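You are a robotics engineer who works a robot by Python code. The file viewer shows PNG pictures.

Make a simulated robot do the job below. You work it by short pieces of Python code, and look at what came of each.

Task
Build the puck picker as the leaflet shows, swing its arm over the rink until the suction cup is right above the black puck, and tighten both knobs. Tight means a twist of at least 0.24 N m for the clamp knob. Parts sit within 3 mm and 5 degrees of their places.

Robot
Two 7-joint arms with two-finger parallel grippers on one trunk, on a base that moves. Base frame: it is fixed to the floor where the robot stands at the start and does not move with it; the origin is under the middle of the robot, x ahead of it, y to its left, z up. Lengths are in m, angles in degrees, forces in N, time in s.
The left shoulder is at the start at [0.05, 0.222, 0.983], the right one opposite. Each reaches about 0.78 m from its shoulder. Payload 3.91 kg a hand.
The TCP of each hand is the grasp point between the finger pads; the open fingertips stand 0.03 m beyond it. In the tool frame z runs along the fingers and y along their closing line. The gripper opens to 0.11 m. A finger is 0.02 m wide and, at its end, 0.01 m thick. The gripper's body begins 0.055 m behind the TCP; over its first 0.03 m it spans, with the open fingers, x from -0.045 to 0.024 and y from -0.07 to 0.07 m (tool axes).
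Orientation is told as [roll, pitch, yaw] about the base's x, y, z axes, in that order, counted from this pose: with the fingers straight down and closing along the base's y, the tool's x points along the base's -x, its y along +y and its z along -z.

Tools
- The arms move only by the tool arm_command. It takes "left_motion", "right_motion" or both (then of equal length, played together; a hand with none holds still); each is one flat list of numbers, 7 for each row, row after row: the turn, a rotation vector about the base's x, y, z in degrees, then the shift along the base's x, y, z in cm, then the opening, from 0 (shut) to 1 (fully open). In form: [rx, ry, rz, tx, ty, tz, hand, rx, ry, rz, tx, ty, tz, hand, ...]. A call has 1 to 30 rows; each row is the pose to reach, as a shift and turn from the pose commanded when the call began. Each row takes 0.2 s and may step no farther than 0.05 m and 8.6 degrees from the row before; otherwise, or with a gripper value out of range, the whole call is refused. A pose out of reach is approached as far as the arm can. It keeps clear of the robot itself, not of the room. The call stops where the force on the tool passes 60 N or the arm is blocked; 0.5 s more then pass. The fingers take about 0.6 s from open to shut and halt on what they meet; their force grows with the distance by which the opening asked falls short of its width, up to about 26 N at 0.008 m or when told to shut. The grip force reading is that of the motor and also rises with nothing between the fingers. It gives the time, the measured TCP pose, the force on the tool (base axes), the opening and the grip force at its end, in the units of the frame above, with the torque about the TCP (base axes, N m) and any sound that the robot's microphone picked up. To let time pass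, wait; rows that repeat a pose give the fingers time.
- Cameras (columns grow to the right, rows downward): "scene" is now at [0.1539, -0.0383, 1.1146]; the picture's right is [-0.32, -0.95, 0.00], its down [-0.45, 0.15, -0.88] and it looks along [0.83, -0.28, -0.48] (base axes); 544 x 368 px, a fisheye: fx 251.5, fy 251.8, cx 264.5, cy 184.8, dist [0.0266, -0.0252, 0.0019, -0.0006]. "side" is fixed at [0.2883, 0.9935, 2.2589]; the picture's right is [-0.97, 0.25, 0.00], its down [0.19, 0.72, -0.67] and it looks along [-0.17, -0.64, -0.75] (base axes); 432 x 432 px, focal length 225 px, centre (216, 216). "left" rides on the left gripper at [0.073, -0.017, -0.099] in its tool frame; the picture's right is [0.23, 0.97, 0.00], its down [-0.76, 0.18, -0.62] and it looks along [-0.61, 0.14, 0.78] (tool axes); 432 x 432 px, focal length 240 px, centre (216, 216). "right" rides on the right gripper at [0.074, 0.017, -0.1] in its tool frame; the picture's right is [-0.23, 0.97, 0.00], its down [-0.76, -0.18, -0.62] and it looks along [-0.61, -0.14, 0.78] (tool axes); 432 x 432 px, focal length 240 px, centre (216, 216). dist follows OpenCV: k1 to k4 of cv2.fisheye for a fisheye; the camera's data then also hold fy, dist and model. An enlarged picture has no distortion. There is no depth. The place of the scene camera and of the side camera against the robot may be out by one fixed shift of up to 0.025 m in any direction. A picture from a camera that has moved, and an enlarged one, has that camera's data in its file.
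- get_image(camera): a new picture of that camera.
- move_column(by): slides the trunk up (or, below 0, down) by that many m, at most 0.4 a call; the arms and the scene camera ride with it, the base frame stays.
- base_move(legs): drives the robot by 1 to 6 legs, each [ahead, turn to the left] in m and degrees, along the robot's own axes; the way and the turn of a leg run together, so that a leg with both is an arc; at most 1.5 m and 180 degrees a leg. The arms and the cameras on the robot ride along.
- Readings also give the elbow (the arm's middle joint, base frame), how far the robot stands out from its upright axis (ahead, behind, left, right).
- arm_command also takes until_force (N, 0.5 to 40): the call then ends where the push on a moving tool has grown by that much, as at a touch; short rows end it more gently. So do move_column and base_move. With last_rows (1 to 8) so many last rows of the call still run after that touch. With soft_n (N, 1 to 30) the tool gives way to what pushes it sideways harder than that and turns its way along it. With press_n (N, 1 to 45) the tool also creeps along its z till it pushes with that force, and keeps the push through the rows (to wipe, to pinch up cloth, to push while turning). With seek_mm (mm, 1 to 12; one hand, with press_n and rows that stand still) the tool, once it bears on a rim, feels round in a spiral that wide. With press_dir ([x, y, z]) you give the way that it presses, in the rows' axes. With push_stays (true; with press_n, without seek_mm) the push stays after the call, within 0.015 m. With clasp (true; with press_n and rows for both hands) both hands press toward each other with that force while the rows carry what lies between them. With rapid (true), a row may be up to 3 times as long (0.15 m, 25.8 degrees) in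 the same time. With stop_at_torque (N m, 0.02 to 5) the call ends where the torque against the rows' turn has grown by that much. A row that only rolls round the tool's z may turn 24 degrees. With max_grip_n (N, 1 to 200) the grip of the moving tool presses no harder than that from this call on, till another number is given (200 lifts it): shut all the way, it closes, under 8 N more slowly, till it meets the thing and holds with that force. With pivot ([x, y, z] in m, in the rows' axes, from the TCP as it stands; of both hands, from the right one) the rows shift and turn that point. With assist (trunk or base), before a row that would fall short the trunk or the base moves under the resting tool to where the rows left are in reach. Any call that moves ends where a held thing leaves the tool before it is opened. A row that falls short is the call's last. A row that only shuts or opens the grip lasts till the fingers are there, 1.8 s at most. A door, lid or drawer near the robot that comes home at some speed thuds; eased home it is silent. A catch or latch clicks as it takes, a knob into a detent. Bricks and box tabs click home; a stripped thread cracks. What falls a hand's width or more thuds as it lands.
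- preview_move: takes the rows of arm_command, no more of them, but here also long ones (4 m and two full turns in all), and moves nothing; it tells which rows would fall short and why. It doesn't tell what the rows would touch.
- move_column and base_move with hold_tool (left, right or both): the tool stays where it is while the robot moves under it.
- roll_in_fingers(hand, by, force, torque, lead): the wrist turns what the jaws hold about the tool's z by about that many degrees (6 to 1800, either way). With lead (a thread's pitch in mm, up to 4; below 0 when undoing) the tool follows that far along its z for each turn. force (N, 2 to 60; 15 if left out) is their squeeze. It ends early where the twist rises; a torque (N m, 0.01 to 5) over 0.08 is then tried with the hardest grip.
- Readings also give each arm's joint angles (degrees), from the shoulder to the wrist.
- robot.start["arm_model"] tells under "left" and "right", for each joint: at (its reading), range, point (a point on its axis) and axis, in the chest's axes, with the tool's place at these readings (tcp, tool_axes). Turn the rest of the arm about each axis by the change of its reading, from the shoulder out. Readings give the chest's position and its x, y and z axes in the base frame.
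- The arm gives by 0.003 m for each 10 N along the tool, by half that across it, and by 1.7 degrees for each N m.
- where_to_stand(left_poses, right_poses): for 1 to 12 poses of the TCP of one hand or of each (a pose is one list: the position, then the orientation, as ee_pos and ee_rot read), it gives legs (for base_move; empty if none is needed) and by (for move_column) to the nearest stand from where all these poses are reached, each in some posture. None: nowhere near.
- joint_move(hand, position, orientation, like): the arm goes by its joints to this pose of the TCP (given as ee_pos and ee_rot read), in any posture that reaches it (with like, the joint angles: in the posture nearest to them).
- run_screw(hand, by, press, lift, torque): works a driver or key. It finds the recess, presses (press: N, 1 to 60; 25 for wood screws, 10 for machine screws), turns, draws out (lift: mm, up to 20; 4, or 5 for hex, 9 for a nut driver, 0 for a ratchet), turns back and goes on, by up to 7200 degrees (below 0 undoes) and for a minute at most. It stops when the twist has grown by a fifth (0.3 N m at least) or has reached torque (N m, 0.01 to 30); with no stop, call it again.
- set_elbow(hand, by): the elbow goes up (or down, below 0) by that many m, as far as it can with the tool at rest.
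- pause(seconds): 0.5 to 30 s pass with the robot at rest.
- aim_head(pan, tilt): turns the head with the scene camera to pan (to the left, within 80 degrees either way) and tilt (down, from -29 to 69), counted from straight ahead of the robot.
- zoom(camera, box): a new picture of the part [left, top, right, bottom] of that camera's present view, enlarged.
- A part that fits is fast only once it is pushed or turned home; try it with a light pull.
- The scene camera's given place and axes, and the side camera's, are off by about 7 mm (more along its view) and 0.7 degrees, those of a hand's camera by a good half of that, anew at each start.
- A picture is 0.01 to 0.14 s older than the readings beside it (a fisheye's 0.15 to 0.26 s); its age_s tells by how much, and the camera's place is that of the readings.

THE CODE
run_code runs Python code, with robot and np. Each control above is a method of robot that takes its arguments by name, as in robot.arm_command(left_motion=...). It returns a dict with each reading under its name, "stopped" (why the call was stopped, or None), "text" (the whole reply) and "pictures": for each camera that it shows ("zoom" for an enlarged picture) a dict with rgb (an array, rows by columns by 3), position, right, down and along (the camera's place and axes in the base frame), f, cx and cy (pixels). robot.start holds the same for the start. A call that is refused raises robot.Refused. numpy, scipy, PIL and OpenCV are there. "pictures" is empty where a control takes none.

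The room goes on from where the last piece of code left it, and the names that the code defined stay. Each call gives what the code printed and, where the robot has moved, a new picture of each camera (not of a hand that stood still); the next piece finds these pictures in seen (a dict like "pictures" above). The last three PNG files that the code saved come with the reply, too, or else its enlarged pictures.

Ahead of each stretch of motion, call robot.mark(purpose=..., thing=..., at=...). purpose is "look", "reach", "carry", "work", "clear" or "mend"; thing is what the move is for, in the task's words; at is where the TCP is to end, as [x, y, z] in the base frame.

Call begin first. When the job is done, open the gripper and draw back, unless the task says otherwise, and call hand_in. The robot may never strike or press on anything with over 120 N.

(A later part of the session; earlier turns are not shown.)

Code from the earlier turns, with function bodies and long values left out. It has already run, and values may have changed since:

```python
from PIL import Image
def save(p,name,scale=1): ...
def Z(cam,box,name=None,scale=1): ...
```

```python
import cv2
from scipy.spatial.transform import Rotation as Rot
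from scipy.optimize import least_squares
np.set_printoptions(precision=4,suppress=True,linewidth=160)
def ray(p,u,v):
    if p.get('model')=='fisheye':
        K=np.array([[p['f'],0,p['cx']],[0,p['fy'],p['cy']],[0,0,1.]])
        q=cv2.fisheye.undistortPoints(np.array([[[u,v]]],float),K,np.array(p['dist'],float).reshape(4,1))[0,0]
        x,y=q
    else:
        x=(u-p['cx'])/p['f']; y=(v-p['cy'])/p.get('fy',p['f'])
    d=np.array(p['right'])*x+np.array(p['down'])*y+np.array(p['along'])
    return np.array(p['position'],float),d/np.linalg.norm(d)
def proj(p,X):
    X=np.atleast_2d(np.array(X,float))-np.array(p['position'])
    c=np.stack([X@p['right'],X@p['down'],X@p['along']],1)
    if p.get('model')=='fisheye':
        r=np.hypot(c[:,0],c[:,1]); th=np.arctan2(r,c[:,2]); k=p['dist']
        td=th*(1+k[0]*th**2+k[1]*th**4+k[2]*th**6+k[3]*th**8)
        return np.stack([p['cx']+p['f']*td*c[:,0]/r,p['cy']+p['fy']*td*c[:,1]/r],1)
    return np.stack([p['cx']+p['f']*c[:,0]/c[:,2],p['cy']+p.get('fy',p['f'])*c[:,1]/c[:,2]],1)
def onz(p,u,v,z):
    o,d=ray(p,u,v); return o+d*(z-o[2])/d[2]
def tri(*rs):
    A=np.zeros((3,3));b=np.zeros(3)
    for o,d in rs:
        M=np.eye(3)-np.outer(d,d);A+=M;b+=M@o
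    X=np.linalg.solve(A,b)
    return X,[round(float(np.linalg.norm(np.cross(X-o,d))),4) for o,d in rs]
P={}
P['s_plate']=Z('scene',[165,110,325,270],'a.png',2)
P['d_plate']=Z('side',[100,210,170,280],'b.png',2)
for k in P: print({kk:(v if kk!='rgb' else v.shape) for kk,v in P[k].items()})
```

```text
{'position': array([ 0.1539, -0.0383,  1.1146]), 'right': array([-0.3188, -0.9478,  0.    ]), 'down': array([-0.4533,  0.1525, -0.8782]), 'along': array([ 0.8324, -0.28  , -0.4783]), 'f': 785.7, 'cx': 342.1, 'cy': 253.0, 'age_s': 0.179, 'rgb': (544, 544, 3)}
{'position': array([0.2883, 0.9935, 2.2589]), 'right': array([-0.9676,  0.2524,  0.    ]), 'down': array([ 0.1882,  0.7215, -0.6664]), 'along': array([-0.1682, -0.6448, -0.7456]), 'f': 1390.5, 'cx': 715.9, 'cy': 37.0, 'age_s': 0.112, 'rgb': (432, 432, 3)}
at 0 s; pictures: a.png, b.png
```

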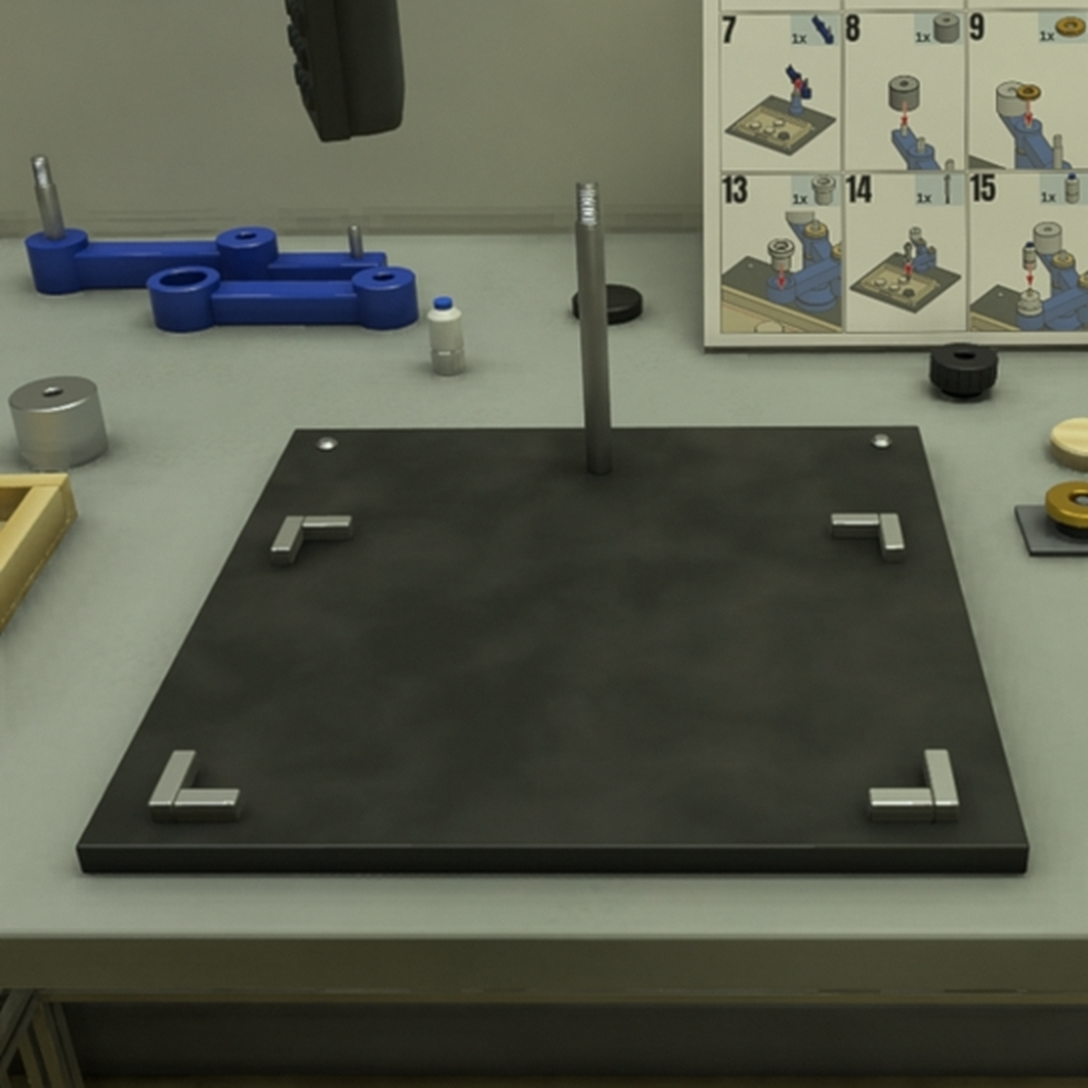

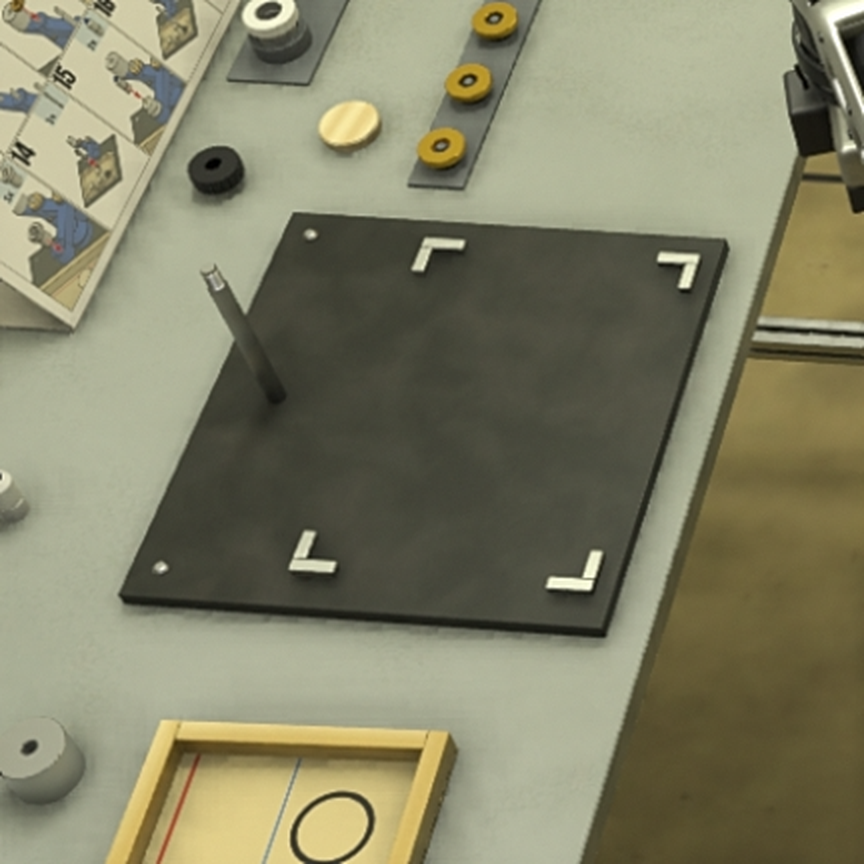

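```python
def T2(a,ua,b,ub,sa=2,sb=2):
    return tri(ray(P[a],ua[0]/sa,ua[1]/sa),ray(P[b],ub[0]/sb,ub[1]/sb))
pairs={'FL':((77,846),(604,629)),'FR':((1028,845),(726,239)),'BL':((296,429),(120,595)),'BR':((918,426),(294,212)),
'postbase':((599,468),(277,397)),'posttop':((587,185),(208,268)),'screwL':((327,443),(160,568)),'screwR':((881,441),(310,234)),
'knobR':((963,354),(213,164)),'cw':((53,392),(30,747))}
for k,(a,b) in pairs.items():
    print(k,*T2('s_plate',a,'d_plate',b))
```

```text
FL [0.556  0.024  0.7933] [0.0085, 0.0085]
FR [ 0.4524 -0.2397  0.8115] [0.0041, 0.0041]
BL [ 0.8363 -0.073   0.792 ] [0.0059, 0.0059]
BR [ 0.7322 -0.3429  0.8024] [0.003, 0.003]
postbase [ 0.7433 -0.1941  0.7982] [0.0046, 0.0046]
posttop [ 0.7439 -0.1949  0.9269] [0.0015, 0.0015]
screwL [ 0.8126 -0.0847  0.7942] [0.0056, 0.0056]
screwR [ 0.7213 -0.3194  0.8035] [0.0029, 0.0029]
knobR [ 0.783  -0.3916  0.8111] [0.0026, 0.0026]
cw [0.8754 0.0314 0.8089] [0.0061, 0.0061]
at 0 s; pictures: none, as the robot has not moved
```

```python
z=Z('side',[130,150,290,310],'a.png',2)
z=Z('scene',[0,120,300,368],'b.png',2)
z=Z('scene',[244,120,544,368],'c.png',2)
```

```text
at 0 s; pictures: a.png, b.png, c.png
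```

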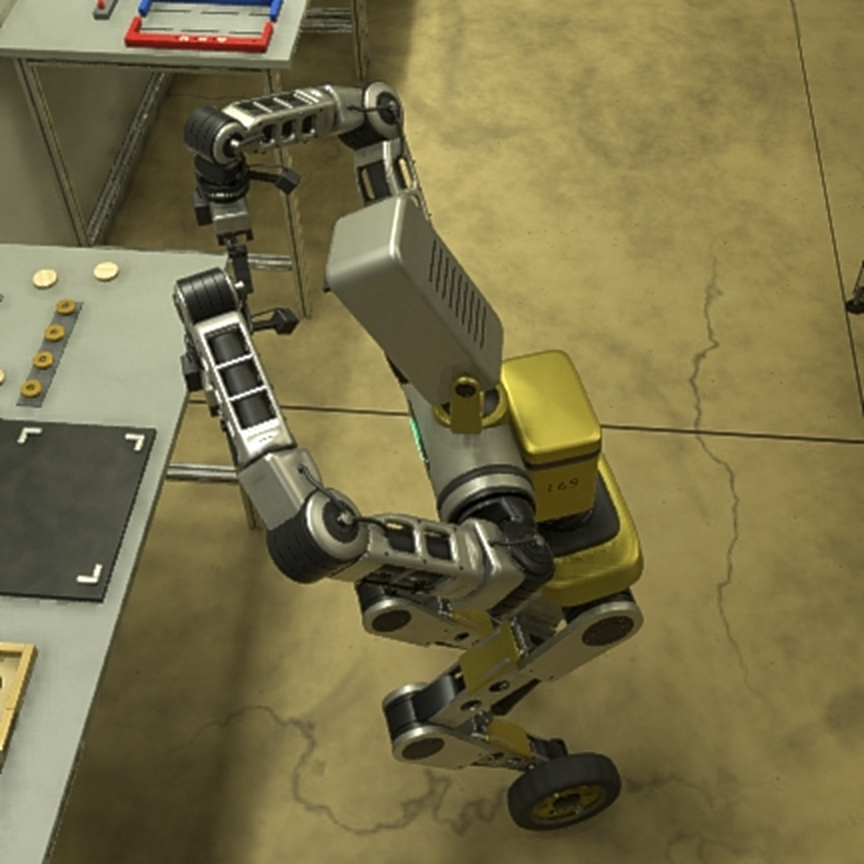

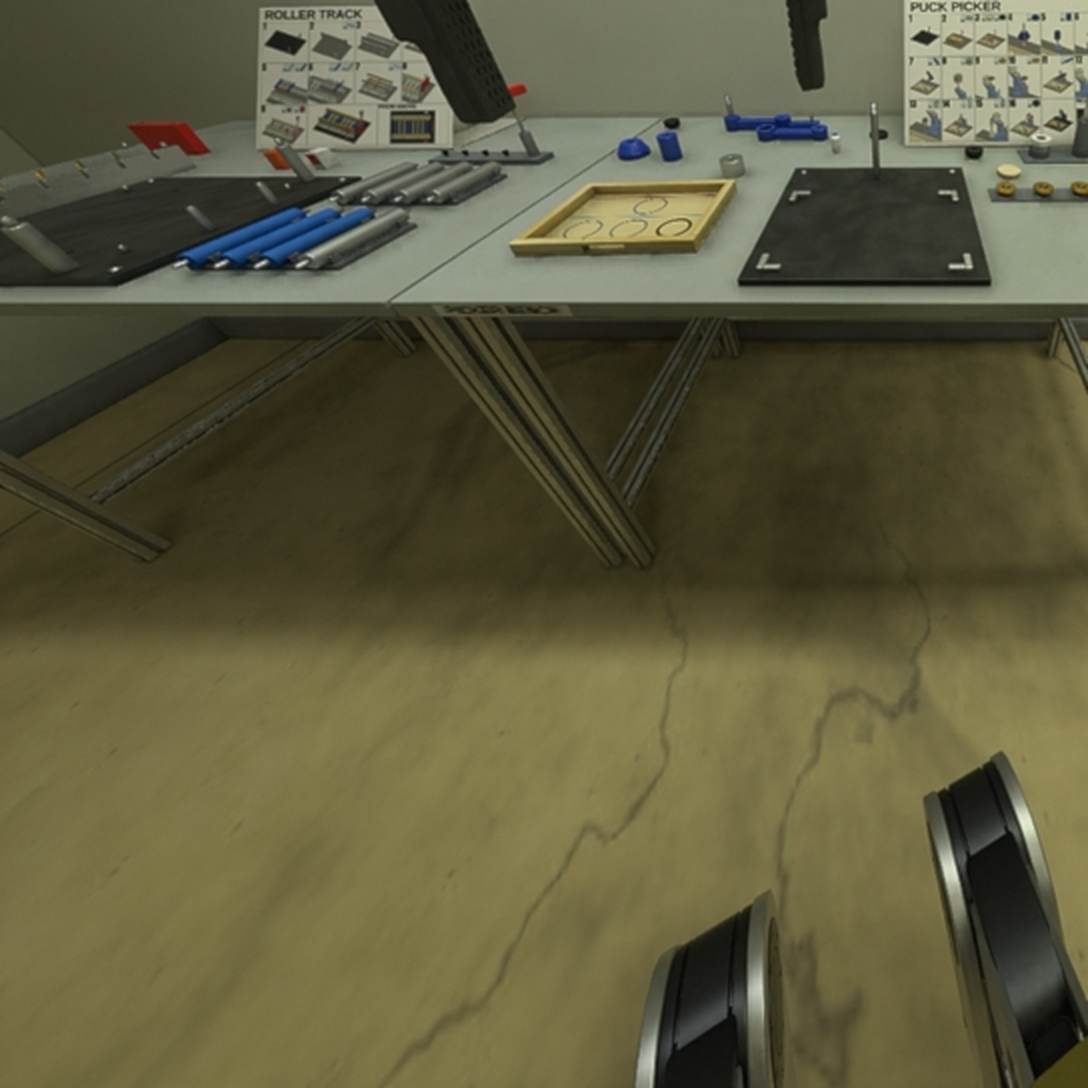

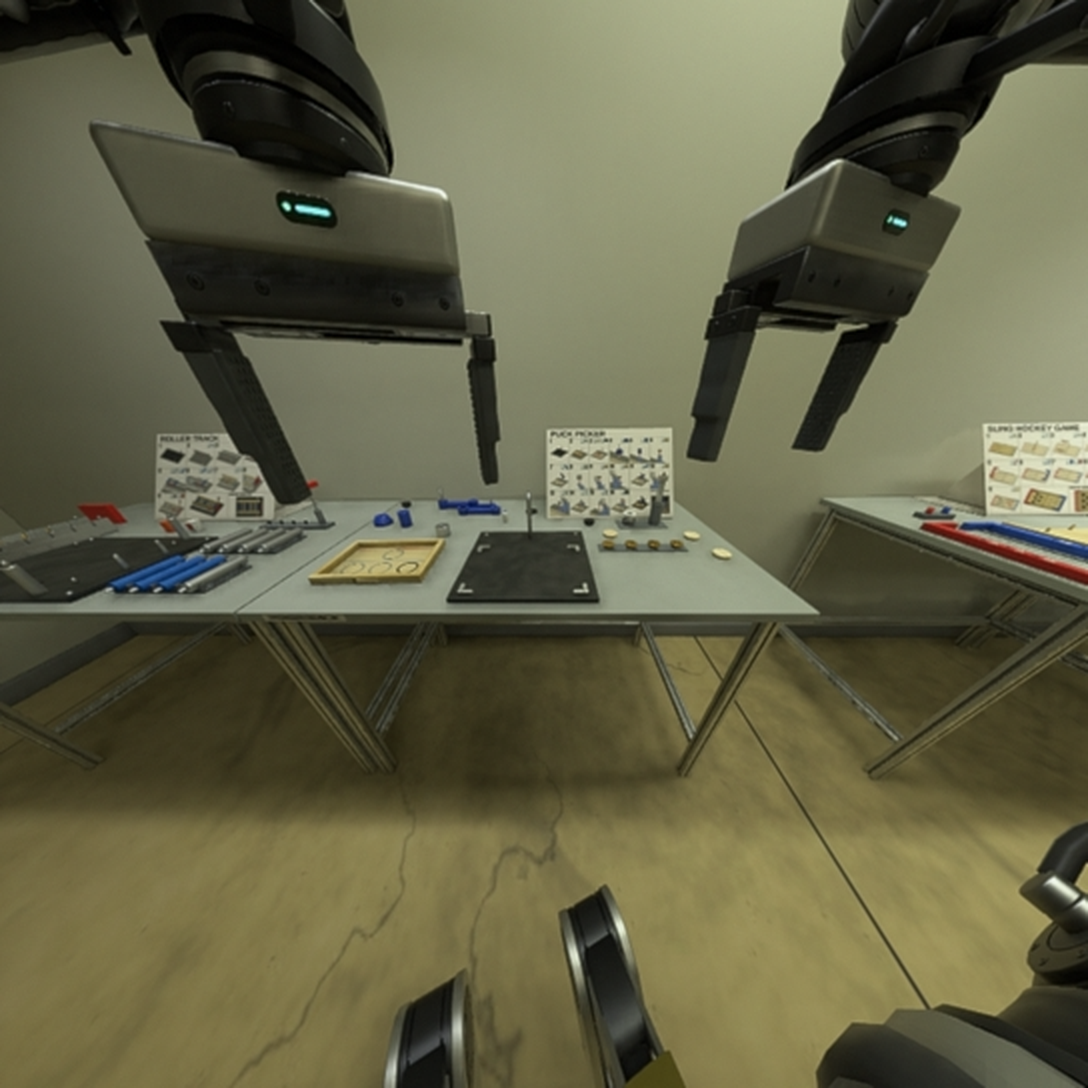

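```python
S0=robot.start
R0=np.array([[-1,0,0],[0,1,0],[0,0,-1.]])
def Rtool(rot): return Rot.from_euler('xyz',rot,degrees=True).as_matrix()@R0
P['s_fl']=Z('scene',[30,20,230,170],None)
P['s_fr']=Z('scene',[370,10,500,140],None)
from PIL import ImageDraw
def overlay(p,pts,name,scale=2,lines=None,r=3):
    im=Image.fromarray(p['rgb'].astype(np.uint8)); im=im.resize((int(im.width*scale),int(im.height*scale)),Image.LANCZOS)
    d=ImageDraw.Draw(im)
    if pts is not None and len(pts):
        for u,v in (proj(p,pts))*scale: d.ellipse([u-r,v-r,u+r,v+r],outline=(255,0,0))
    for L in (lines or []):
        q=proj(p,L)*scale; d.line([tuple(x) for x in q],fill=(255,0,0),width=1)
    im.save(name)
def tips(pos,rot,gap):
    R=Rtool(rot); return np.array([np.array(pos)+R@np.array([x,s*(gap/2+t),0.03]) for s in(-1,1) for x in(-.01,.01) for t in (0,0.01)])
overlay(P['s_fl'],tips(S0['left_ee_pos'],S0['left_ee_rot'],.11),'a.png')
overlay(P['s_fr'],tips(S0['right_ee_pos'],S0['right_ee_rot'],.11),'b.png')
```

```text
at 0 s; pictures: a.png, b.png
```

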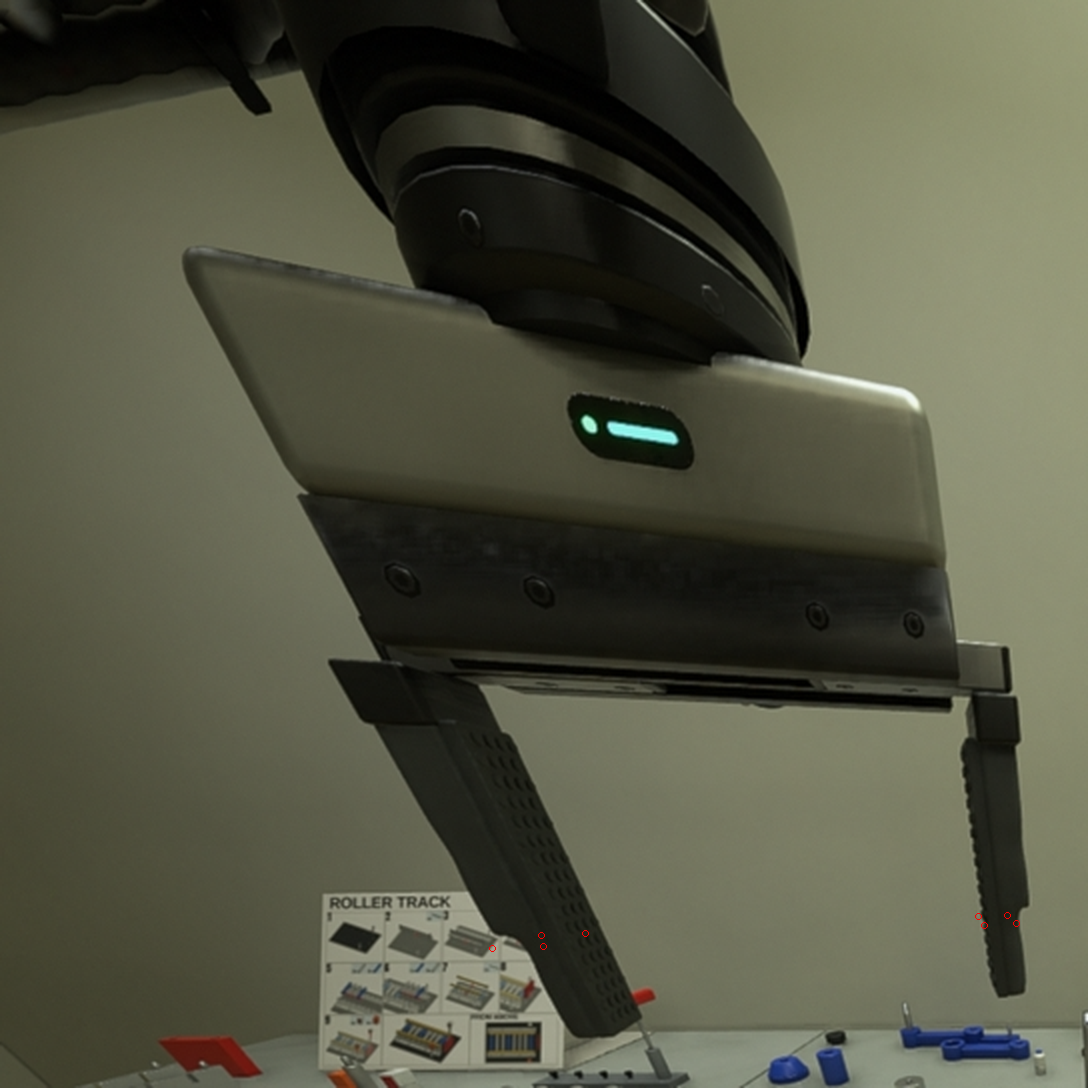

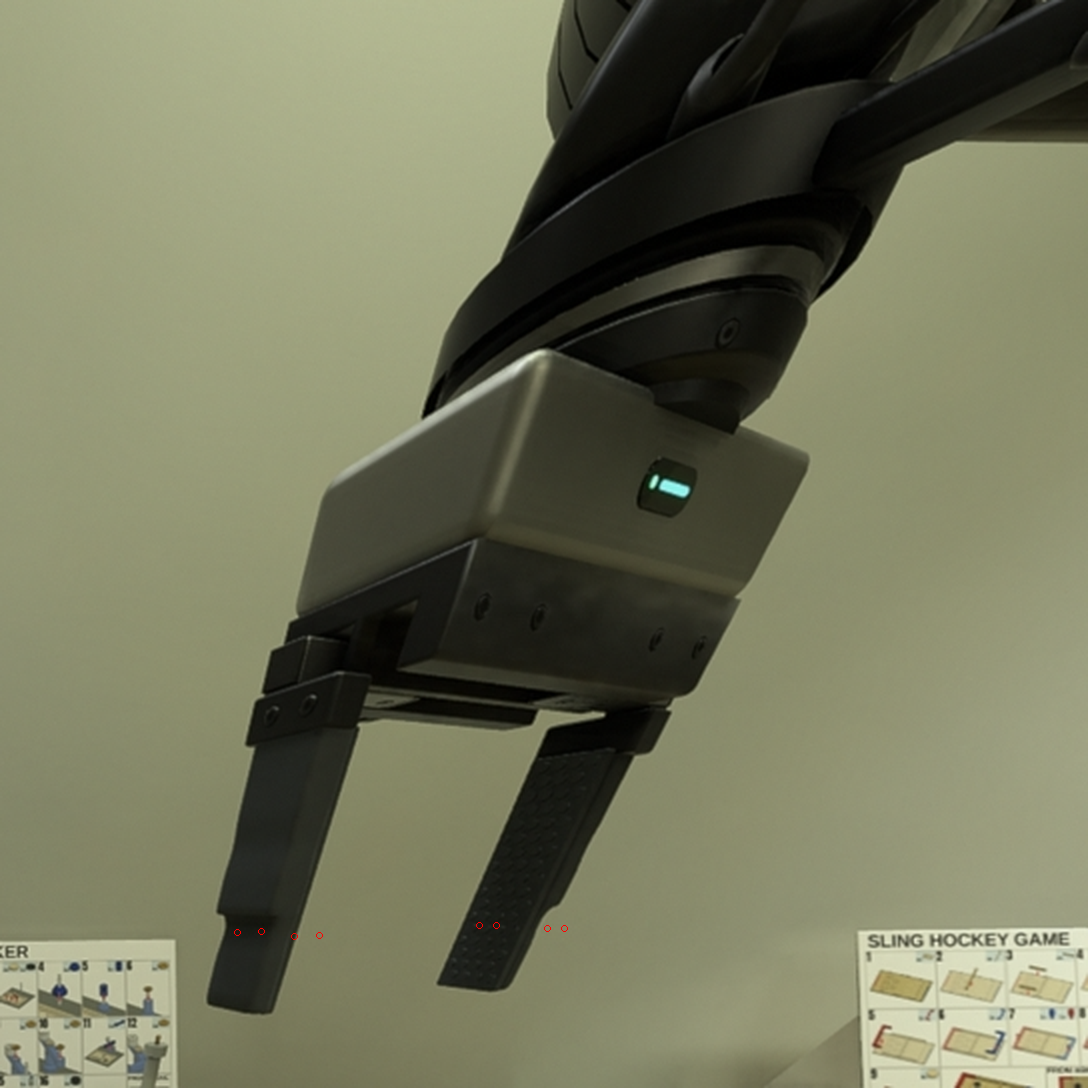

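```python
P['r0']=Z('right',[110,130,350,290],'a.png',2)
P['l0']=Z('left',[0,100,280,290],'b.png',2)
for k in ['r0','l0']: print({kk:(v if kk!='rgb' else v.shape) for kk,v in P[k].items()})
print(S0['text'])
```

```text
{'position': array([ 0.2235, -0.2556,  1.2345]), 'right': array([0.2277, 0.9737, 0.0011]), 'down': array([ 0.7606, -0.1786,  0.6242]), 'along': array([ 0.608 , -0.1413, -0.7812]), 'f': 432.3, 'cx': 190.8, 'cy': 226.8, 'age_s': 0.109, 'rgb': (432, 432, 3)}
{'position': array([ 0.2687, -0.0154,  1.2181]), 'right': array([-0.2273,  0.9738, -0.0014]), 'down': array([0.7617, 0.1786, 0.6229]), 'along': array([ 0.6068,  0.1405, -0.7823]), 'f': 370.6, 'cx': 333.3, 'cy': 248.4, 'age_s': 0.13, 'rgb': (432, 432, 3)}
time_s: 0.0
left_ee_pos: [0.3408, 0.0015, 1.1196]
left_ee_rot: [0.0, 0.0, 0.0]
left_force: [0.5, 0.2, 0.5]
left_moment: [-0.03, -0.02, 0.0]
left_finger_gap: 0.1098
left_finger_force: 0.1
left_joint angles: [130.0, 8.9, -77.4, 74.3, -53.3, 115.2, -101.5]
left_elbow: [0.2744, 0.2511, 1.1795]
right_ee_pos: [0.2968, -0.2723, 1.1327]
right_ee_rot: [0.0, 0.0, 0.0]
right_force: [-0.1, 0.1, -0.1]
right_moment: [-0.03, 0.05, 0.01]
right_finger_gap: 0.1098
right_finger_force: 0.0
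right_joint angles: [-4.1, 135.4, 44.0, 95.5, -36.4, 111.3, -143.0]
right_elbow: [0.0827, -0.4211, 1.2028]
trunk travel left (down, up): [-0.225, 0.257]
robot x, y, heading: [-0.0004, 0.0019, -0.1]
stands out: [0.386, 0.293, 0.315, 0.496]
chest position: [0.0006, 0.0006, 0.9832]
chest axes: [[1.0, 0.0, 0.0], [0.0, 1.0, 0.0], [0.0, 0.0, 1.0]]
head pan, tilt: [-18.6, 28.6]
at 0 s; pictures: a.png, b.png
```

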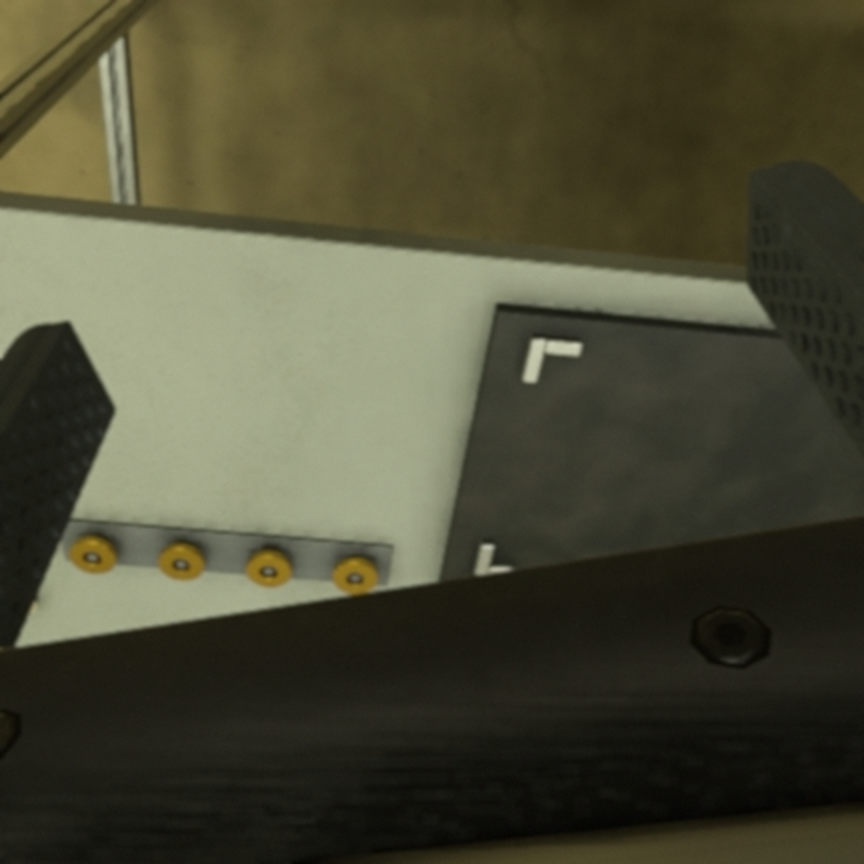

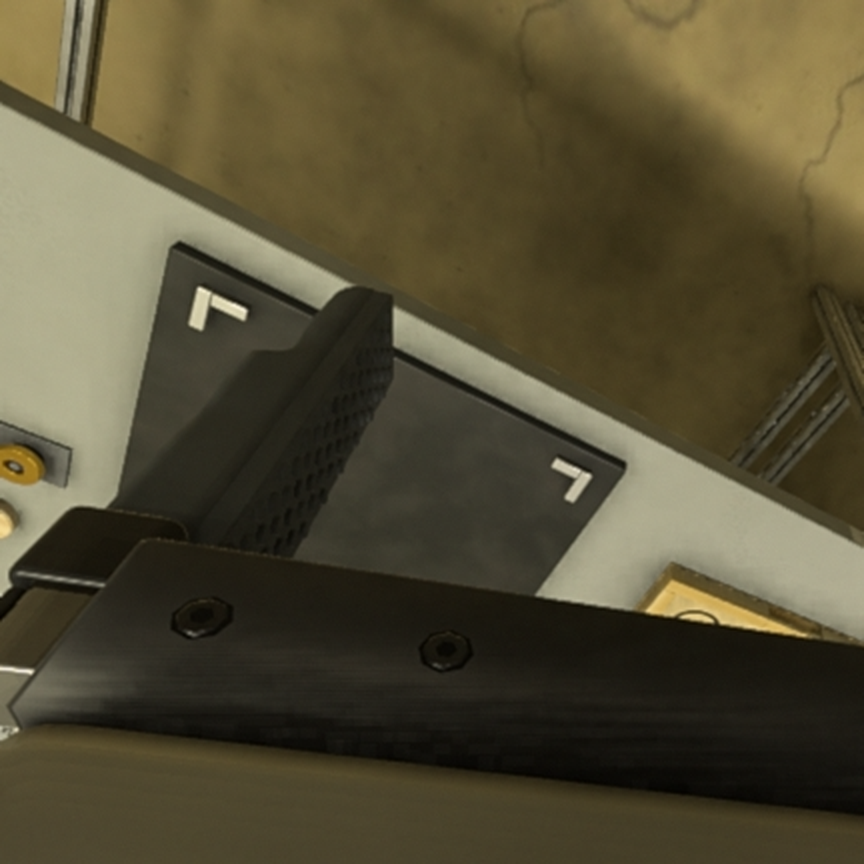

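```python
P['s_L']=Z('scene',[70,130,190,250],None)
P['s_M']=Z('scene',[155,110,265,220],None)
P['s_R']=Z('scene',[300,120,440,260],None)
P['d_L']=Z('side',[45,235,145,335],None)
P['d_R']=Z('side',[105,180,165,240],'a.png',2)
CAM={k:('scene' if k[0]=='s' else 'side' if k[0]=='d' else 'left' if k[0]=='l' else 'right') for k in P}
```

```text
at 0 s; pictures: a.png
```

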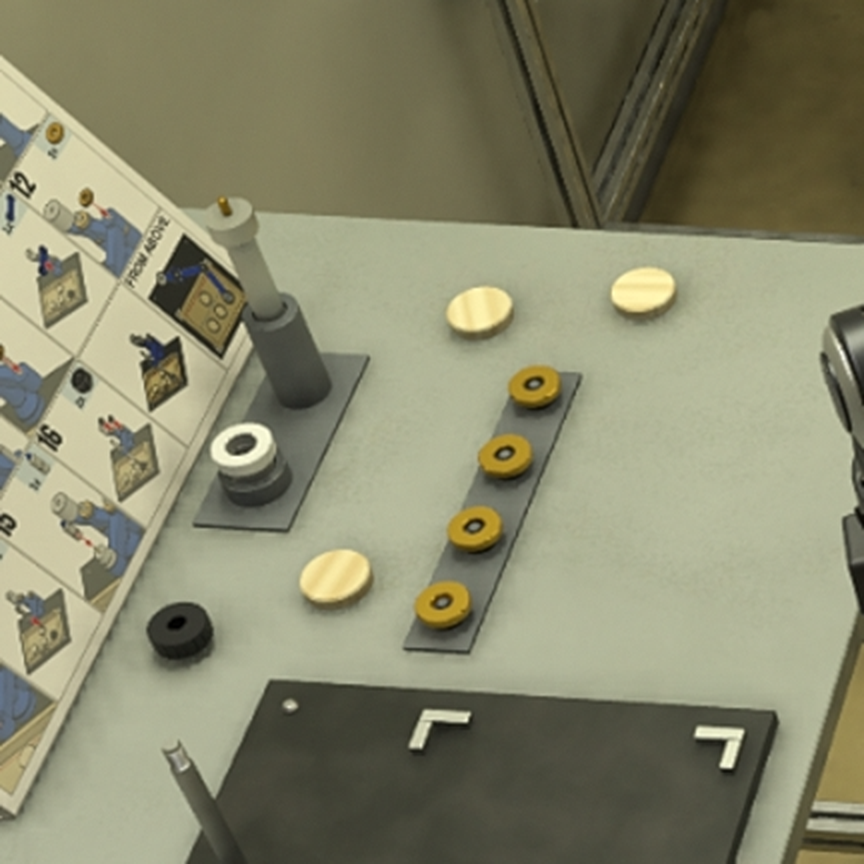

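```python
OBS=[]
def add(pic,d,s=2,sig=1.0):
    for n,(u,v) in d.items(): OBS.append((pic,n,u/s,v/s,sig))
add('s_plate',{k:a for k,(a,b) in pairs.items()}); add('d_plate',{k:b for k,(a,b) in pairs.items()})
add('s_plate',{'bFR':(958,803),'bFL':(149,803),'bBL':(288,517),'bBR':(897,513)})
add('d_plate',{'bFR':(700,254),'bFL':(591,590),'bBL':(289,571),'bBR':(425,238)})
add('s_L',{'rFL':(101,710),'rFR':(808,675),'rBL':(403,479),'rBR':(948,467),'cB':(633,566),'cL':(380,655),'cM':(551,651),'cK':(721,646),'cone':(558,323),'sleeve':(692,299),'knobL':(711,242),'cw':(934,385),'stud':(920,151)})
add('d_L',{'rBL':(478,576),'rFL':(703,586),'rBR':(589,289),'rFR':(791,296),'cB':(604,436),'cL':(656,520),'cM':(683,440),'cK':(708,364),'cone':(253,582),'sleeve':(320,462),'knobL':(67,568),'cw':(496,307),'stud':(146,354),'uahub':(249,254),'tailpin':(285,183),'fabig':(311,283),'fasmall':(372,164),'fit':(469,118),'pK':(436,57)})
add('s_M',{'stud':(152,240),'uahub':(451,353),'tailpin':(606,341),'fabig':(360,413),'fasmall':(649,412),'fit':(734,446),'pK':(971,440),'cw':(172,579),'posttop':(941,281),'postbase':(960,690),'screwL':(567,652)})
add('s_R',{'knobR':(54,358),'p1':(179,436),'p2':(665,448),'p3':(845,556),'w1':(169,496),'w2':(304,496),'w3':(440,496),'w4':(577,495),'bush':(296,321),'qpin':(503,73)})
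add('d_R',{'knobR':(177,623),'p1':(336,574),'p2':(479,309),'p3':(643,289),'w1':(442,602),'w2':(474,526),'w3':(505,454),'w4':(534,384),'bush':(241,446),'qpin':(222,201),'posttop':(172,746),'screwR':(290,705)})
add('r0',{'FR':(496,309),'w1':(355,578),'w2':(268,571),'w3':(181,564),'w4':(92,557),'bFR':(533,339)})
add('l0',{'FR':(170,248),'FL':(625,468),'w1':(14,465),'bFR':(197,287),'bFL':(591,475)})
KNOWN={}
def toolpt(S,h,p): return np.array(S[h+'_ee_pos'])+Rtool(S[h+'_ee_rot'])@np.array(p)
for h in ('left','right'):
    for sy,ny in((1,'p'),(-1,'m')):
        for sx,nx in((1,'n'),(-1,'f')):
            KNOWN[h[0]+'0'+ny+nx]=toolpt(S0,h,[sx*.01,sy*.055,.03])
add('s_fr',{'r0mf':(438,984),'r0pn':(275,1012),'r0mn':(497,991)},sig=3)
add('s_fl',{'l0pf':(641,1018),'l0pn':(610,1036),'l0mn':(998,996)},sig=3)
add('r0',{'r0mn':(68,322),'r0mf':(114,408),'r0pn':(750,172),'r0pf':(748,285)},sig=3)
add('l0',{'l0mn':(391,293),'l0mf':(392,382)},sig=3)
def camof(k): return {'s':'scene','d':'side','l':'left','r':'right'}[k[0]]
def corr(p,c):
    # c: 6 (shift in camera axes [m], rotvec in camera axes [rad])
    A=np.stack([p['right'],p['down'],p['along']],1)
    U,_,Vt=np.linalg.svd(A);A=U@Vt
    B=A@Rot.from_rotvec(c[3:6]).as_matrix()
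    q=dict(p);q['position']=p['position']+A@c[:3];q['right'],q['down'],q['along']=B.T
    return q
CAMS=['scene','side','left','right']
def bundle0():
    names=sorted({o[1] for o in OBS}-set(KNOWN))
    X0=[tri(*[ray(P[o[0]],o[2],o[3]) for o in OBS if o[1]==n])[0] for n in names]
    x0=np.concatenate([np.zeros(24),np.ravel(X0)])
    def res(x):
        C={c:x[6*i:6*i+6] for i,c in enumerate(CAMS)}
        X=dict(zip(names,x[24:].reshape(-1,3)));X.update(KNOWN)
        Q={k:corr(P[k],C[camof(k)]) for k in {o[0] for o in OBS}}
        r=[(proj(Q[o[0]],X[o[1]])[0]-o[2:4])/o[4] for o in OBS]
        pr=[C['scene']/([.02]*3+[.01]*3),C['side']/([.02]*3+[.01]*3),C['left']/([.003]*3+[.005]*3),C['right']/([.003]*3+[.005]*3)]
        zs=[X[n][2] for n in('FL','FR','BL','BR','postbase')]
        zp=[X[n][2] for n in('p1','p2','p3','pK')]
        return np.concatenate(r+pr+[(np.array(zs)-np.mean(zs))/.0005,(np.array(zp)-np.mean(zp))/.0005])
    s=least_squares(res,x0,x_scale=.01)
    r=res(s.x)[:2*len(OBS)].reshape(-1,2)
    print('rms',np.sqrt((r**2).mean()),[(o[:2],rr.round(1)) for o,rr in zip(OBS,r) if np.abs(rr).max()>1.5])
    return {c:s.x[6*i:6*i+6] for i,c in enumerate(CAMS)},dict(zip(names,s.x[24:].reshape(-1,3)))
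C,X=bundle0()
for c in C: print(c,C[c][:3]*1000,np.degrees(C[c][3:]))
d=(X['BL']-X['FL']+X['BR']-X['FR']);d2=(X['FL']-X['FR']+X['BL']-X['BR'])
print(np.degrees(np.arctan2(d[1],d[0])),np.degrees(np.arctan2(d2[1],d2[0]))-90)
YAW=(np.degrees(np.arctan2(d[1],d[0]))+np.degrees(np.arctan2(d2[1],d2[0]))-90)/2
RB=Rot.from_euler('z',YAW,degrees=True).as_matrix()
for n in X: print(n,X[n],RB.T@X[n])
```

```text
rms 0.4058911020524921 [(('d_L', 'rFR'), array([-2.5, -3. ]))]
scene [  2.6237 -19.5217 -17.4562] [-0.3685 -0.5661  0.3567]
side [-15.3483  -1.5033  15.0736] [ 0.2888 -0.2574  0.0444]
left [ 1.3373 -0.5322 -7.4346] [ 0.0536 -0.1076  0.1823]
right [-2.5164  1.2205  6.6751] [-0.0733 -0.2591 -0.0217]
-19.106696101383257 -18.883746752981224
BL [ 0.8426 -0.0707  0.8133] [0.8197 0.2074 0.8133]
BR [ 0.7468 -0.3494  0.8134] [ 0.8198 -0.0873  0.8134]
FL [0.5644 0.0254 0.8133] [0.5254 0.2077 0.8133]
FR [ 0.4696 -0.2531  0.8133] [ 0.5264 -0.0864  0.8133]
bBL [ 0.7434 -0.0578  0.8201] [0.7217 0.1873 0.8201]
bBR [ 0.6603 -0.2975  0.8217] [ 0.7212 -0.0664  0.8217]
bFL [0.5688 0.0025 0.8211] [0.537  0.1875 0.8211]
bFR [ 0.4861 -0.2369  0.8217] [ 0.5368 -0.0658  0.8217]
bush [ 0.7582 -0.5156  0.8413] [ 0.8847 -0.2408  0.8413]
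cB [0.7985 0.1568 0.8052] [0.704  0.4082 0.8052]
cK [0.7203 0.1139 0.8058] [0.644  0.3421 0.8058]
cL [0.7576 0.2365 0.8052] [0.6394 0.4703 0.8052]
cM [0.7389 0.1752 0.8052] [0.6417 0.4062 0.8052]
cone [1.0342 0.2234 0.8307] [0.9051 0.5479 0.8307]
cw [0.8786 0.0351 0.8332] [0.8193 0.3192 0.8332]
fabig [ 1.0292 -0.03    0.8283] [0.983  0.3066 0.8283]
fasmall [ 0.9941 -0.1372  0.8278] [0.9846 0.1939 0.8278]
fit [ 0.9123 -0.1563  0.8412] [0.9135 0.1492 0.8412]
knobL [1.175  0.1715 0.8208] [1.0552 0.5446 0.8208]
knobR [ 0.7972 -0.3983  0.8224] [ 0.8834 -0.1171  0.8224]
p1 [ 0.711  -0.4227  0.8128] [ 0.8099 -0.1682  0.8128]
p2 [ 0.6236 -0.6311  0.8128] [ 0.7951 -0.3937  0.8128]
p3 [ 0.5217 -0.6228  0.8128] [ 0.6961 -0.4191  0.8128]
pK [ 0.9595 -0.2568  0.8128] [0.9908 0.0695 0.8128]
postbase [ 0.7549 -0.1956  0.8135] [0.7774 0.0607 0.8135]
posttop [ 0.7543 -0.1951  0.9446] [0.7767 0.0611 0.9446]
qpin [ 0.732  -0.5895  0.9676] [ 0.884  -0.3192  0.9676]
rBL [0.8788 0.2554 0.8226] [0.7479 0.5275 0.8226]
rBR [0.8105 0.0303 0.823 ] [0.7565 0.2924 0.823 ]
rFL [0.7192 0.3034 0.822 ] [0.5813 0.521  0.822 ]
rFR [0.6538 0.0738 0.8262] [0.5942 0.2826 0.8262]
screwL [ 0.8198 -0.0827  0.8147] [0.802  0.1887 0.8147]
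screwR [ 0.7353 -0.3251  0.8153] [ 0.8011 -0.0681  0.8153]
sleeve [0.9898 0.1492 0.8504] [0.8873 0.4632 0.8504]
stud [1.1174 0.0388 0.8794] [1.044  0.4004 0.8794]
tailpin [ 1.0594 -0.1303  0.8362] [1.0441 0.2216 0.8362]
uahub [ 1.0809 -0.0692  0.8312] [1.0445 0.2864 0.8312]
w1 [ 0.6494 -0.3791  0.8193] [ 0.7374 -0.1471  0.8193]
w2 [ 0.6299 -0.4351  0.8193] [ 0.7373 -0.2064  0.8193]
w3 [ 0.6102 -0.4908  0.8193] [ 0.7367 -0.2654  0.8193]
w4 [ 0.5908 -0.5469  0.8194] [ 0.7366 -0.3249  0.8194]
at 0 s; pictures: none, as the robot has not moved
```

```python
YAW=-19.0
RB=Rot.from_euler('z',YAW,degrees=True).as_matrix()
def W(u,v,z): return RB@np.array([u,v,z],float)
def B(p): return RB.T@np.array(p,float)
def pose(u,v,z,yaw=0,pitch=0): return [float(a) for a in W(u,v,z)]+[0,pitch,YAW+yaw]
for nm,l,r in [('knobL',[pose(1.055,.545,.84)],None),('ua',[pose(1.044,.30,.84)],None),('pK',None,[pose(.99,.07,.835)]),
  ('all',[pose(1.044,.30,.84),pose(.905,.548,.84),pose(.777,.06,1.0)],[pose(.884,-.319,1.05),pose(.696,-.419,.835),pose(.777,.06,1.0)]),
  ('all2',[pose(1.055,.545,.84),pose(1.044,.30,.84),pose(.777,.06,1.0)],None)]:
    kw={}
    if l: kw['left_poses']=l
    if r: kw['right_poses']=r
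    try:
        o=robot.where_to_stand(**kw); print(nm,o['text'],{k:v for k,v in o.items() if k not in('text',)})
    except Exception as e: print(nm,e)
P['d_rob']=Z('side',[170,190,270,310],'a.png',2)
P['s_leaf']=Z('scene',[260,70,390,170],None)
P['d_leaf']=Z('side',[60,170,135,245],None)
Qs=corr(P['s_leaf'],C['scene']);Qd=corr(P['d_leaf'],C['side'])
for n,a,b in [('TL',(28,134),(149,505)),('TR',(471,129),(435,88)),('BL',(29,446),(530,764))]:
    x,e=tri(ray(Qs,*a),ray(Qd,b[0]/2,b[1]/2)); print(n,B(x),e)
Qs=corr(P['s_plate'],C['scene'])
print('edge',B(onz(Qs,50,468,.803)),B(onz(Qs,500,468,.803)))
```

```text
knobL legs: [[0.0, 18.4], [0.4743, 0.0], [0.0, -78.4]]
by: -0.1 {'stopped': None, 'legs': [[0.0, 18.4], [0.4743, 0.0], [0.0, -78.4]], 'by': -0.1, 'pictures': {}}
ua legs: [[0.0, 18.4], [0.4743, 0.0], [0.0, -108.4]]
by: -0.1 {'stopped': None, 'legs': [[0.0, 18.4], [0.4743, 0.0], [0.0, -108.4]], 'by': -0.1, 'pictures': {}}
pK legs: [[0.375, 0.0], [0.0, 30.0]]
by: -0.1 {'stopped': None, 'legs': [[0.375, 0.0], [0.0, 30.0]], 'by': -0.1, 'pictures': {}}
all legs: None
by: None {'stopped': None, 'legs': None, 'by': None, 'pictures': {}}
all2 legs: [[0.0, 18.4], [0.4743, 0.0], [0.0, -108.4]]
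by: -0.1 {'stopped': None, 'legs': [[0.0, 18.4], [0.4743, 0.0], [0.0, -108.4]], 'by': -0.1, 'pictures': {}}
TL [1.0788 0.0136 1.064 ] [0.0001, 0.0001]
TR [ 1.0783 -0.4007  1.0644] [0.0004, 0.0004]
BL [0.9305 0.0128 0.8094] [0.0007, 0.0007]
edge [0.4977 0.1933 0.803 ] [ 0.4983 -0.0743  0.803 ]
at 0 s; pictures: scene, side, a.png
```

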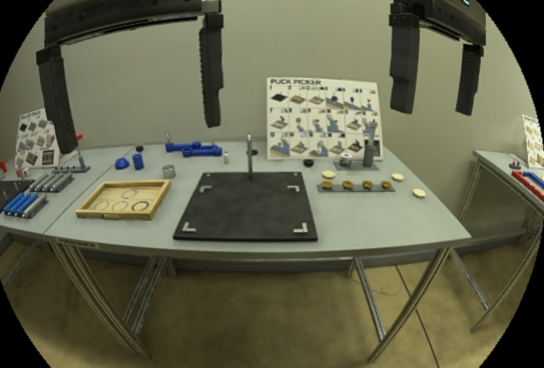

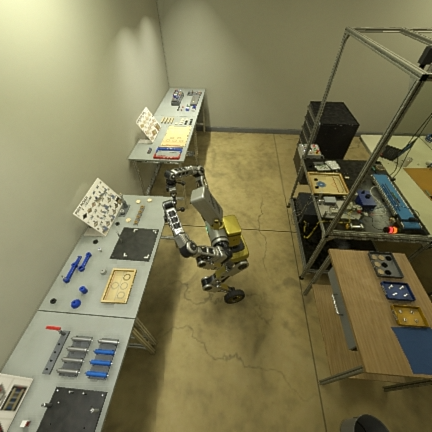

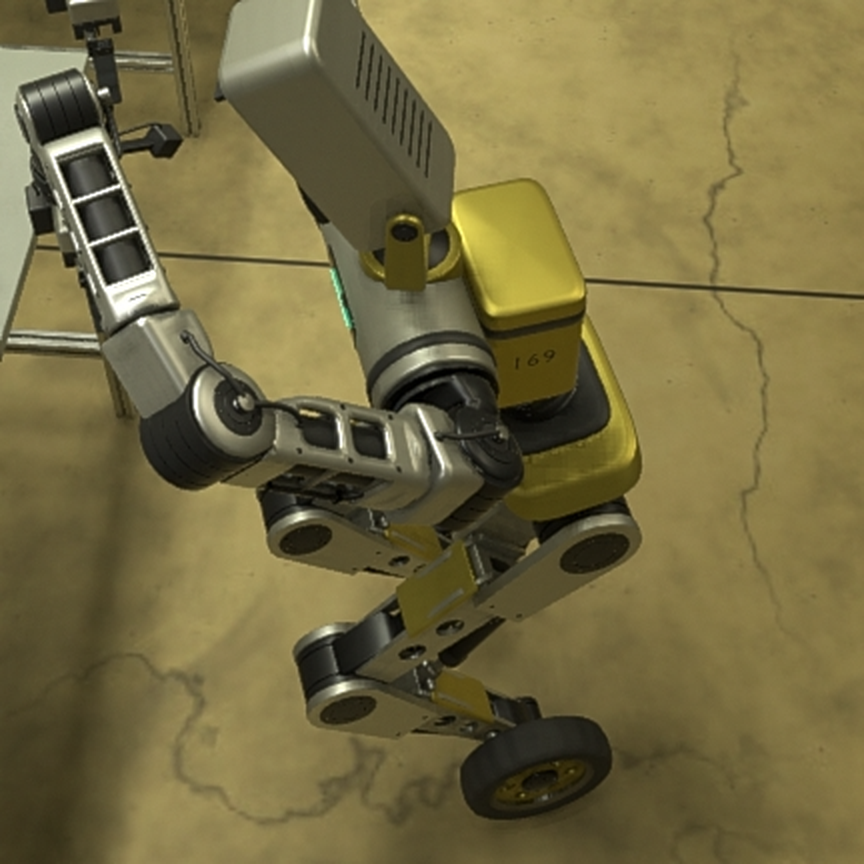

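```python
Qd=corr(P['d_rob'],C['side'])
def ony(p,u,v,y):
    o,d=ray(p,u/2,v/2); return o+d*(y-o[1])/d[1]
for n,uv,ys in [('wheel',(540,778),(.25,.3)),('knee',(348,708),(.15,.2,.25)),('hip',(594,552),(.15,.2,.25)),('pelvisFL',(516,516),(.12,.16,.2)),('pelvisBL',(638,480),(.12,.16,.2)),('chestfront',(340,300),(0,)),('packBL',(585,300),(.06,.08,.1)),('packBR',(540,180),(-.06,-.08,-.1))]:
    print(n,[ony(Qd,*uv,y).round(3) for y in ys])
for u in (1.1,1.15,1.2,1.3,1.5):
    o=robot.where_to_stand(left_poses=[pose(u,.3,.9)]); 
    if o['legs']:
        x=y=h=0
        for a,t in o['legs']:
            x+=a*np.cos(np.radians(h));y+=a*np.sin(np.radians(h));h+=t
        print(u,B([x,y,0]),h-YAW,o['by'])
    else: print(u,None)
```

```text
wheel [array([-0.053,  0.25 ,  0.289]), array([-0.029,  0.3  ,  0.424])]
knee [array([0.162, 0.15 , 0.393]), array([0.17 , 0.2  , 0.505]), array([0.179, 0.25 , 0.617])]
hip [array([-0.127,  0.15 ,  0.634]), array([-0.101,  0.2  ,  0.732]), array([-0.075,  0.25 ,  0.829])]
pelvisFL [array([-0.042,  0.12 ,  0.699]), array([-0.026,  0.16 ,  0.771]), array([-0.01 ,  0.2  ,  0.843])]
pelvisBL [array([-0.181,  0.12 ,  0.715]), array([-0.158,  0.16 ,  0.787]), array([-0.136,  0.2  ,  0.858])]
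chestfront [array([0.117, 0.   , 0.982])]
packBL [array([-0.118,  0.06 ,  0.98 ]), array([-0.109,  0.08 ,  1.008]), array([-0.1  ,  0.1  ,  1.035])]
packBR [array([-0.106, -0.06 ,  1.032]), array([-0.114, -0.08 ,  1.009]), array([-0.122, -0.1  ,  0.986])]
1.1 [0.3768 0.2881 0.    ] -71.0 -0.1
1.15 None
1.2 None
1.3 None
1.5 None
at 0 s; pictures: scene, side
```

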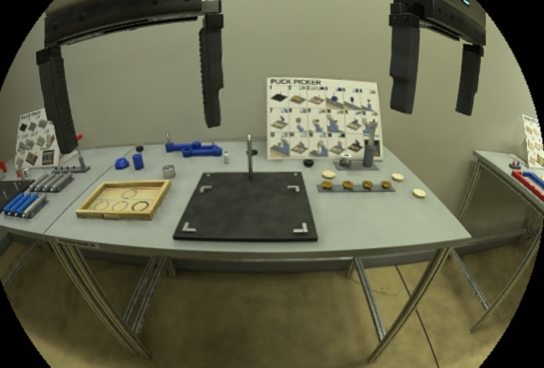

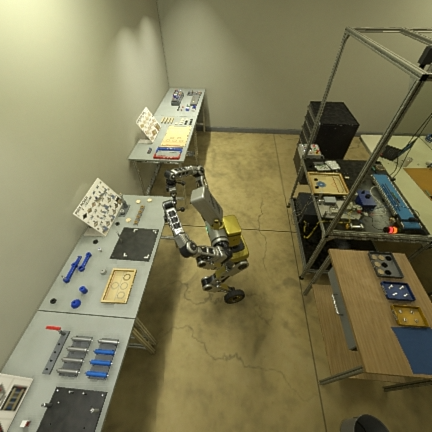

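```python
def Rz(a): return Rot.from_euler('z',a,degrees=True).as_matrix()
def Raz(az,t=0):
    # tool orientation in bench frame: az = side on which the hand camera stands, t = lean of the fingers toward that side
    a,tt=np.radians(az),np.radians(t); h=np.array([np.cos(a),np.sin(a),0]); ez=np.array([0,0,1.])
    x=np.cos(tt)*h+np.sin(tt)*ez; z=-np.cos(tt)*ez+np.sin(tt)*h
    return np.stack([x,np.cross(z,x),z],1)
def unwrap_rv(R,prev):
    rv=Rot.from_matrix(R).as_rotvec(); n=np.linalg.norm(rv)
    if n<1e-9: return rv
    c=[rv,rv*(n-2*np.pi)/n]
    return min(c,key=lambda x:np.linalg.norm(x-prev))
def emu(hand,stand,wps,az0):
    u0,v0,h,dz=stand
    p0=np.array(S0[hand+'_ee_pos']);Rc=R0
    rows=[];prev=np.zeros(3)
    pl=Rz(h)@p0+[u0,v0,dz]; last=np.array([*pl,az0+h,0])
    idx=[]
    for w in wps:
        w=np.array(list(w)+[0]*(5-len(w)),float)
        n=max(1,int(np.ceil(abs(w[3]-last[3])/85)))
        for i in range(1,n+1):
            q=last+(w-last)*i/n
            p=Rz(-h)@(q[:3]-[u0,v0,dz]);R=Rz(-h)@Raz(q[3],q[4])
            prev=unwrap_rv(R@Rc.T,prev)
            rows+=list(np.degrees(prev))+list((p-p0)*100)+[.5]
        idx.append(len(rows)//7);last=w
    try:
        o=robot.preview_move(**{hand+'_motion':[float(x) for x in rows]}); print(hand,idx,o['text'])
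    except Exception as e: print(hand,idx,'REF',e)
A=(.26,.118,24,.1);Bs=(.395,.18,-22,.1)
emu('left',A,[(.665,.524,.92,0),(.665,.524,.84,0),(.665,.5,.89,0),(.629,.174,.89,0),(.629,.174,.85,0)],-180)
emu('right',A,[(.81,-.168,.93,110),(.81,-.168,.835,110),(.75,-.1,.9,110),(.603,.125,.9,110),(.603,.125,.85,110),(.603,.125,.9,110),(.795,-.394,.9,90),(.795,-.394,.835,90),(.603,.061,.9,110),(.603,.061,.85,110)],180)
emu('left',Bs,[(.9,.25,1.0,0),(.991,.07,.95,90),(.991,.07,.835,90),(.9,.15,.92,60),(.65,.12,.92,0),(.603,-.003,.9,0),(.603,-.003,.85,0),(.75,.3,1.0,0),(.885,.54,.83,20,45),(.885,.54,.95,20,45),(.765,.075,1.0,-50,45),(.765,.075,.84,-50,45)],-180)
emu('left',Bs,[(.887,.463,.95,0),(.887,.463,.865,0),(.777,.06,1.02,-20),(.777,.06,.9,-20),(.9,.2,1.02,-60),(1.044,.32,.92,-90),(1.044,.32,.838,-90),(.9,.2,1.0,-30),(.76,.04,1.0,56),(.76,.04,.93,56),(.9,.3,1.0,30),(1.055,.545,.92,0),(1.055,.545,.838,0)],-180)
emu('right',Bs,[(.737,-.147,.93,60),(.737,-.147,.842,60),(.777,.06,1.02,30),(.777,.06,.92,30),(.8,-.1,1.0,30),(.883,-.117,.84,30),(.85,-.2,.95,30),(.885,-.241,.862,30),(.8,-.1,1.0,30),(.63,.04,1.03,30),(.63,.04,.98,30),(.63,.04,1.13,30)],180)
```

```text
left [2, 3, 4, 5, 6] every row is in reach
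right [2, 3, 4, 5, 6, 7, 8, 9, 10, 11] every row is in reach
left [3, 5, 6, 7, 8, 9, 10, 11, 12, 13, 14, 15] left hand would fall short: row 14, 15 (row 14: joint 4 at its end (1 is at the shoulder); short by 0.4 m and 65.0 degrees; another posture of the arm reaches the last pose; with assist the robot looks for a place from which the rows are in reach)
left [3, 4, 5, 6, 7, 8, 9, 10, 12, 13, 14, 15, 16] every row is in reach
right [2, 3, 4, 5, 6, 7, 8, 9, 10, 11, 12, 13] right hand would fall short: row 4, 5, 6, 7, 8, 9, 10, 11, 12, 13 (row 4: joint 1, 2 at its end (1 is at the shoulder); short by 0.242 m and 26.0 degrees; the last pose is in reach with the trunk moved by 0.05 m; with assist the robot looks for a place from which the rows are in reach)
at 0 s; pictures: scene, side
```

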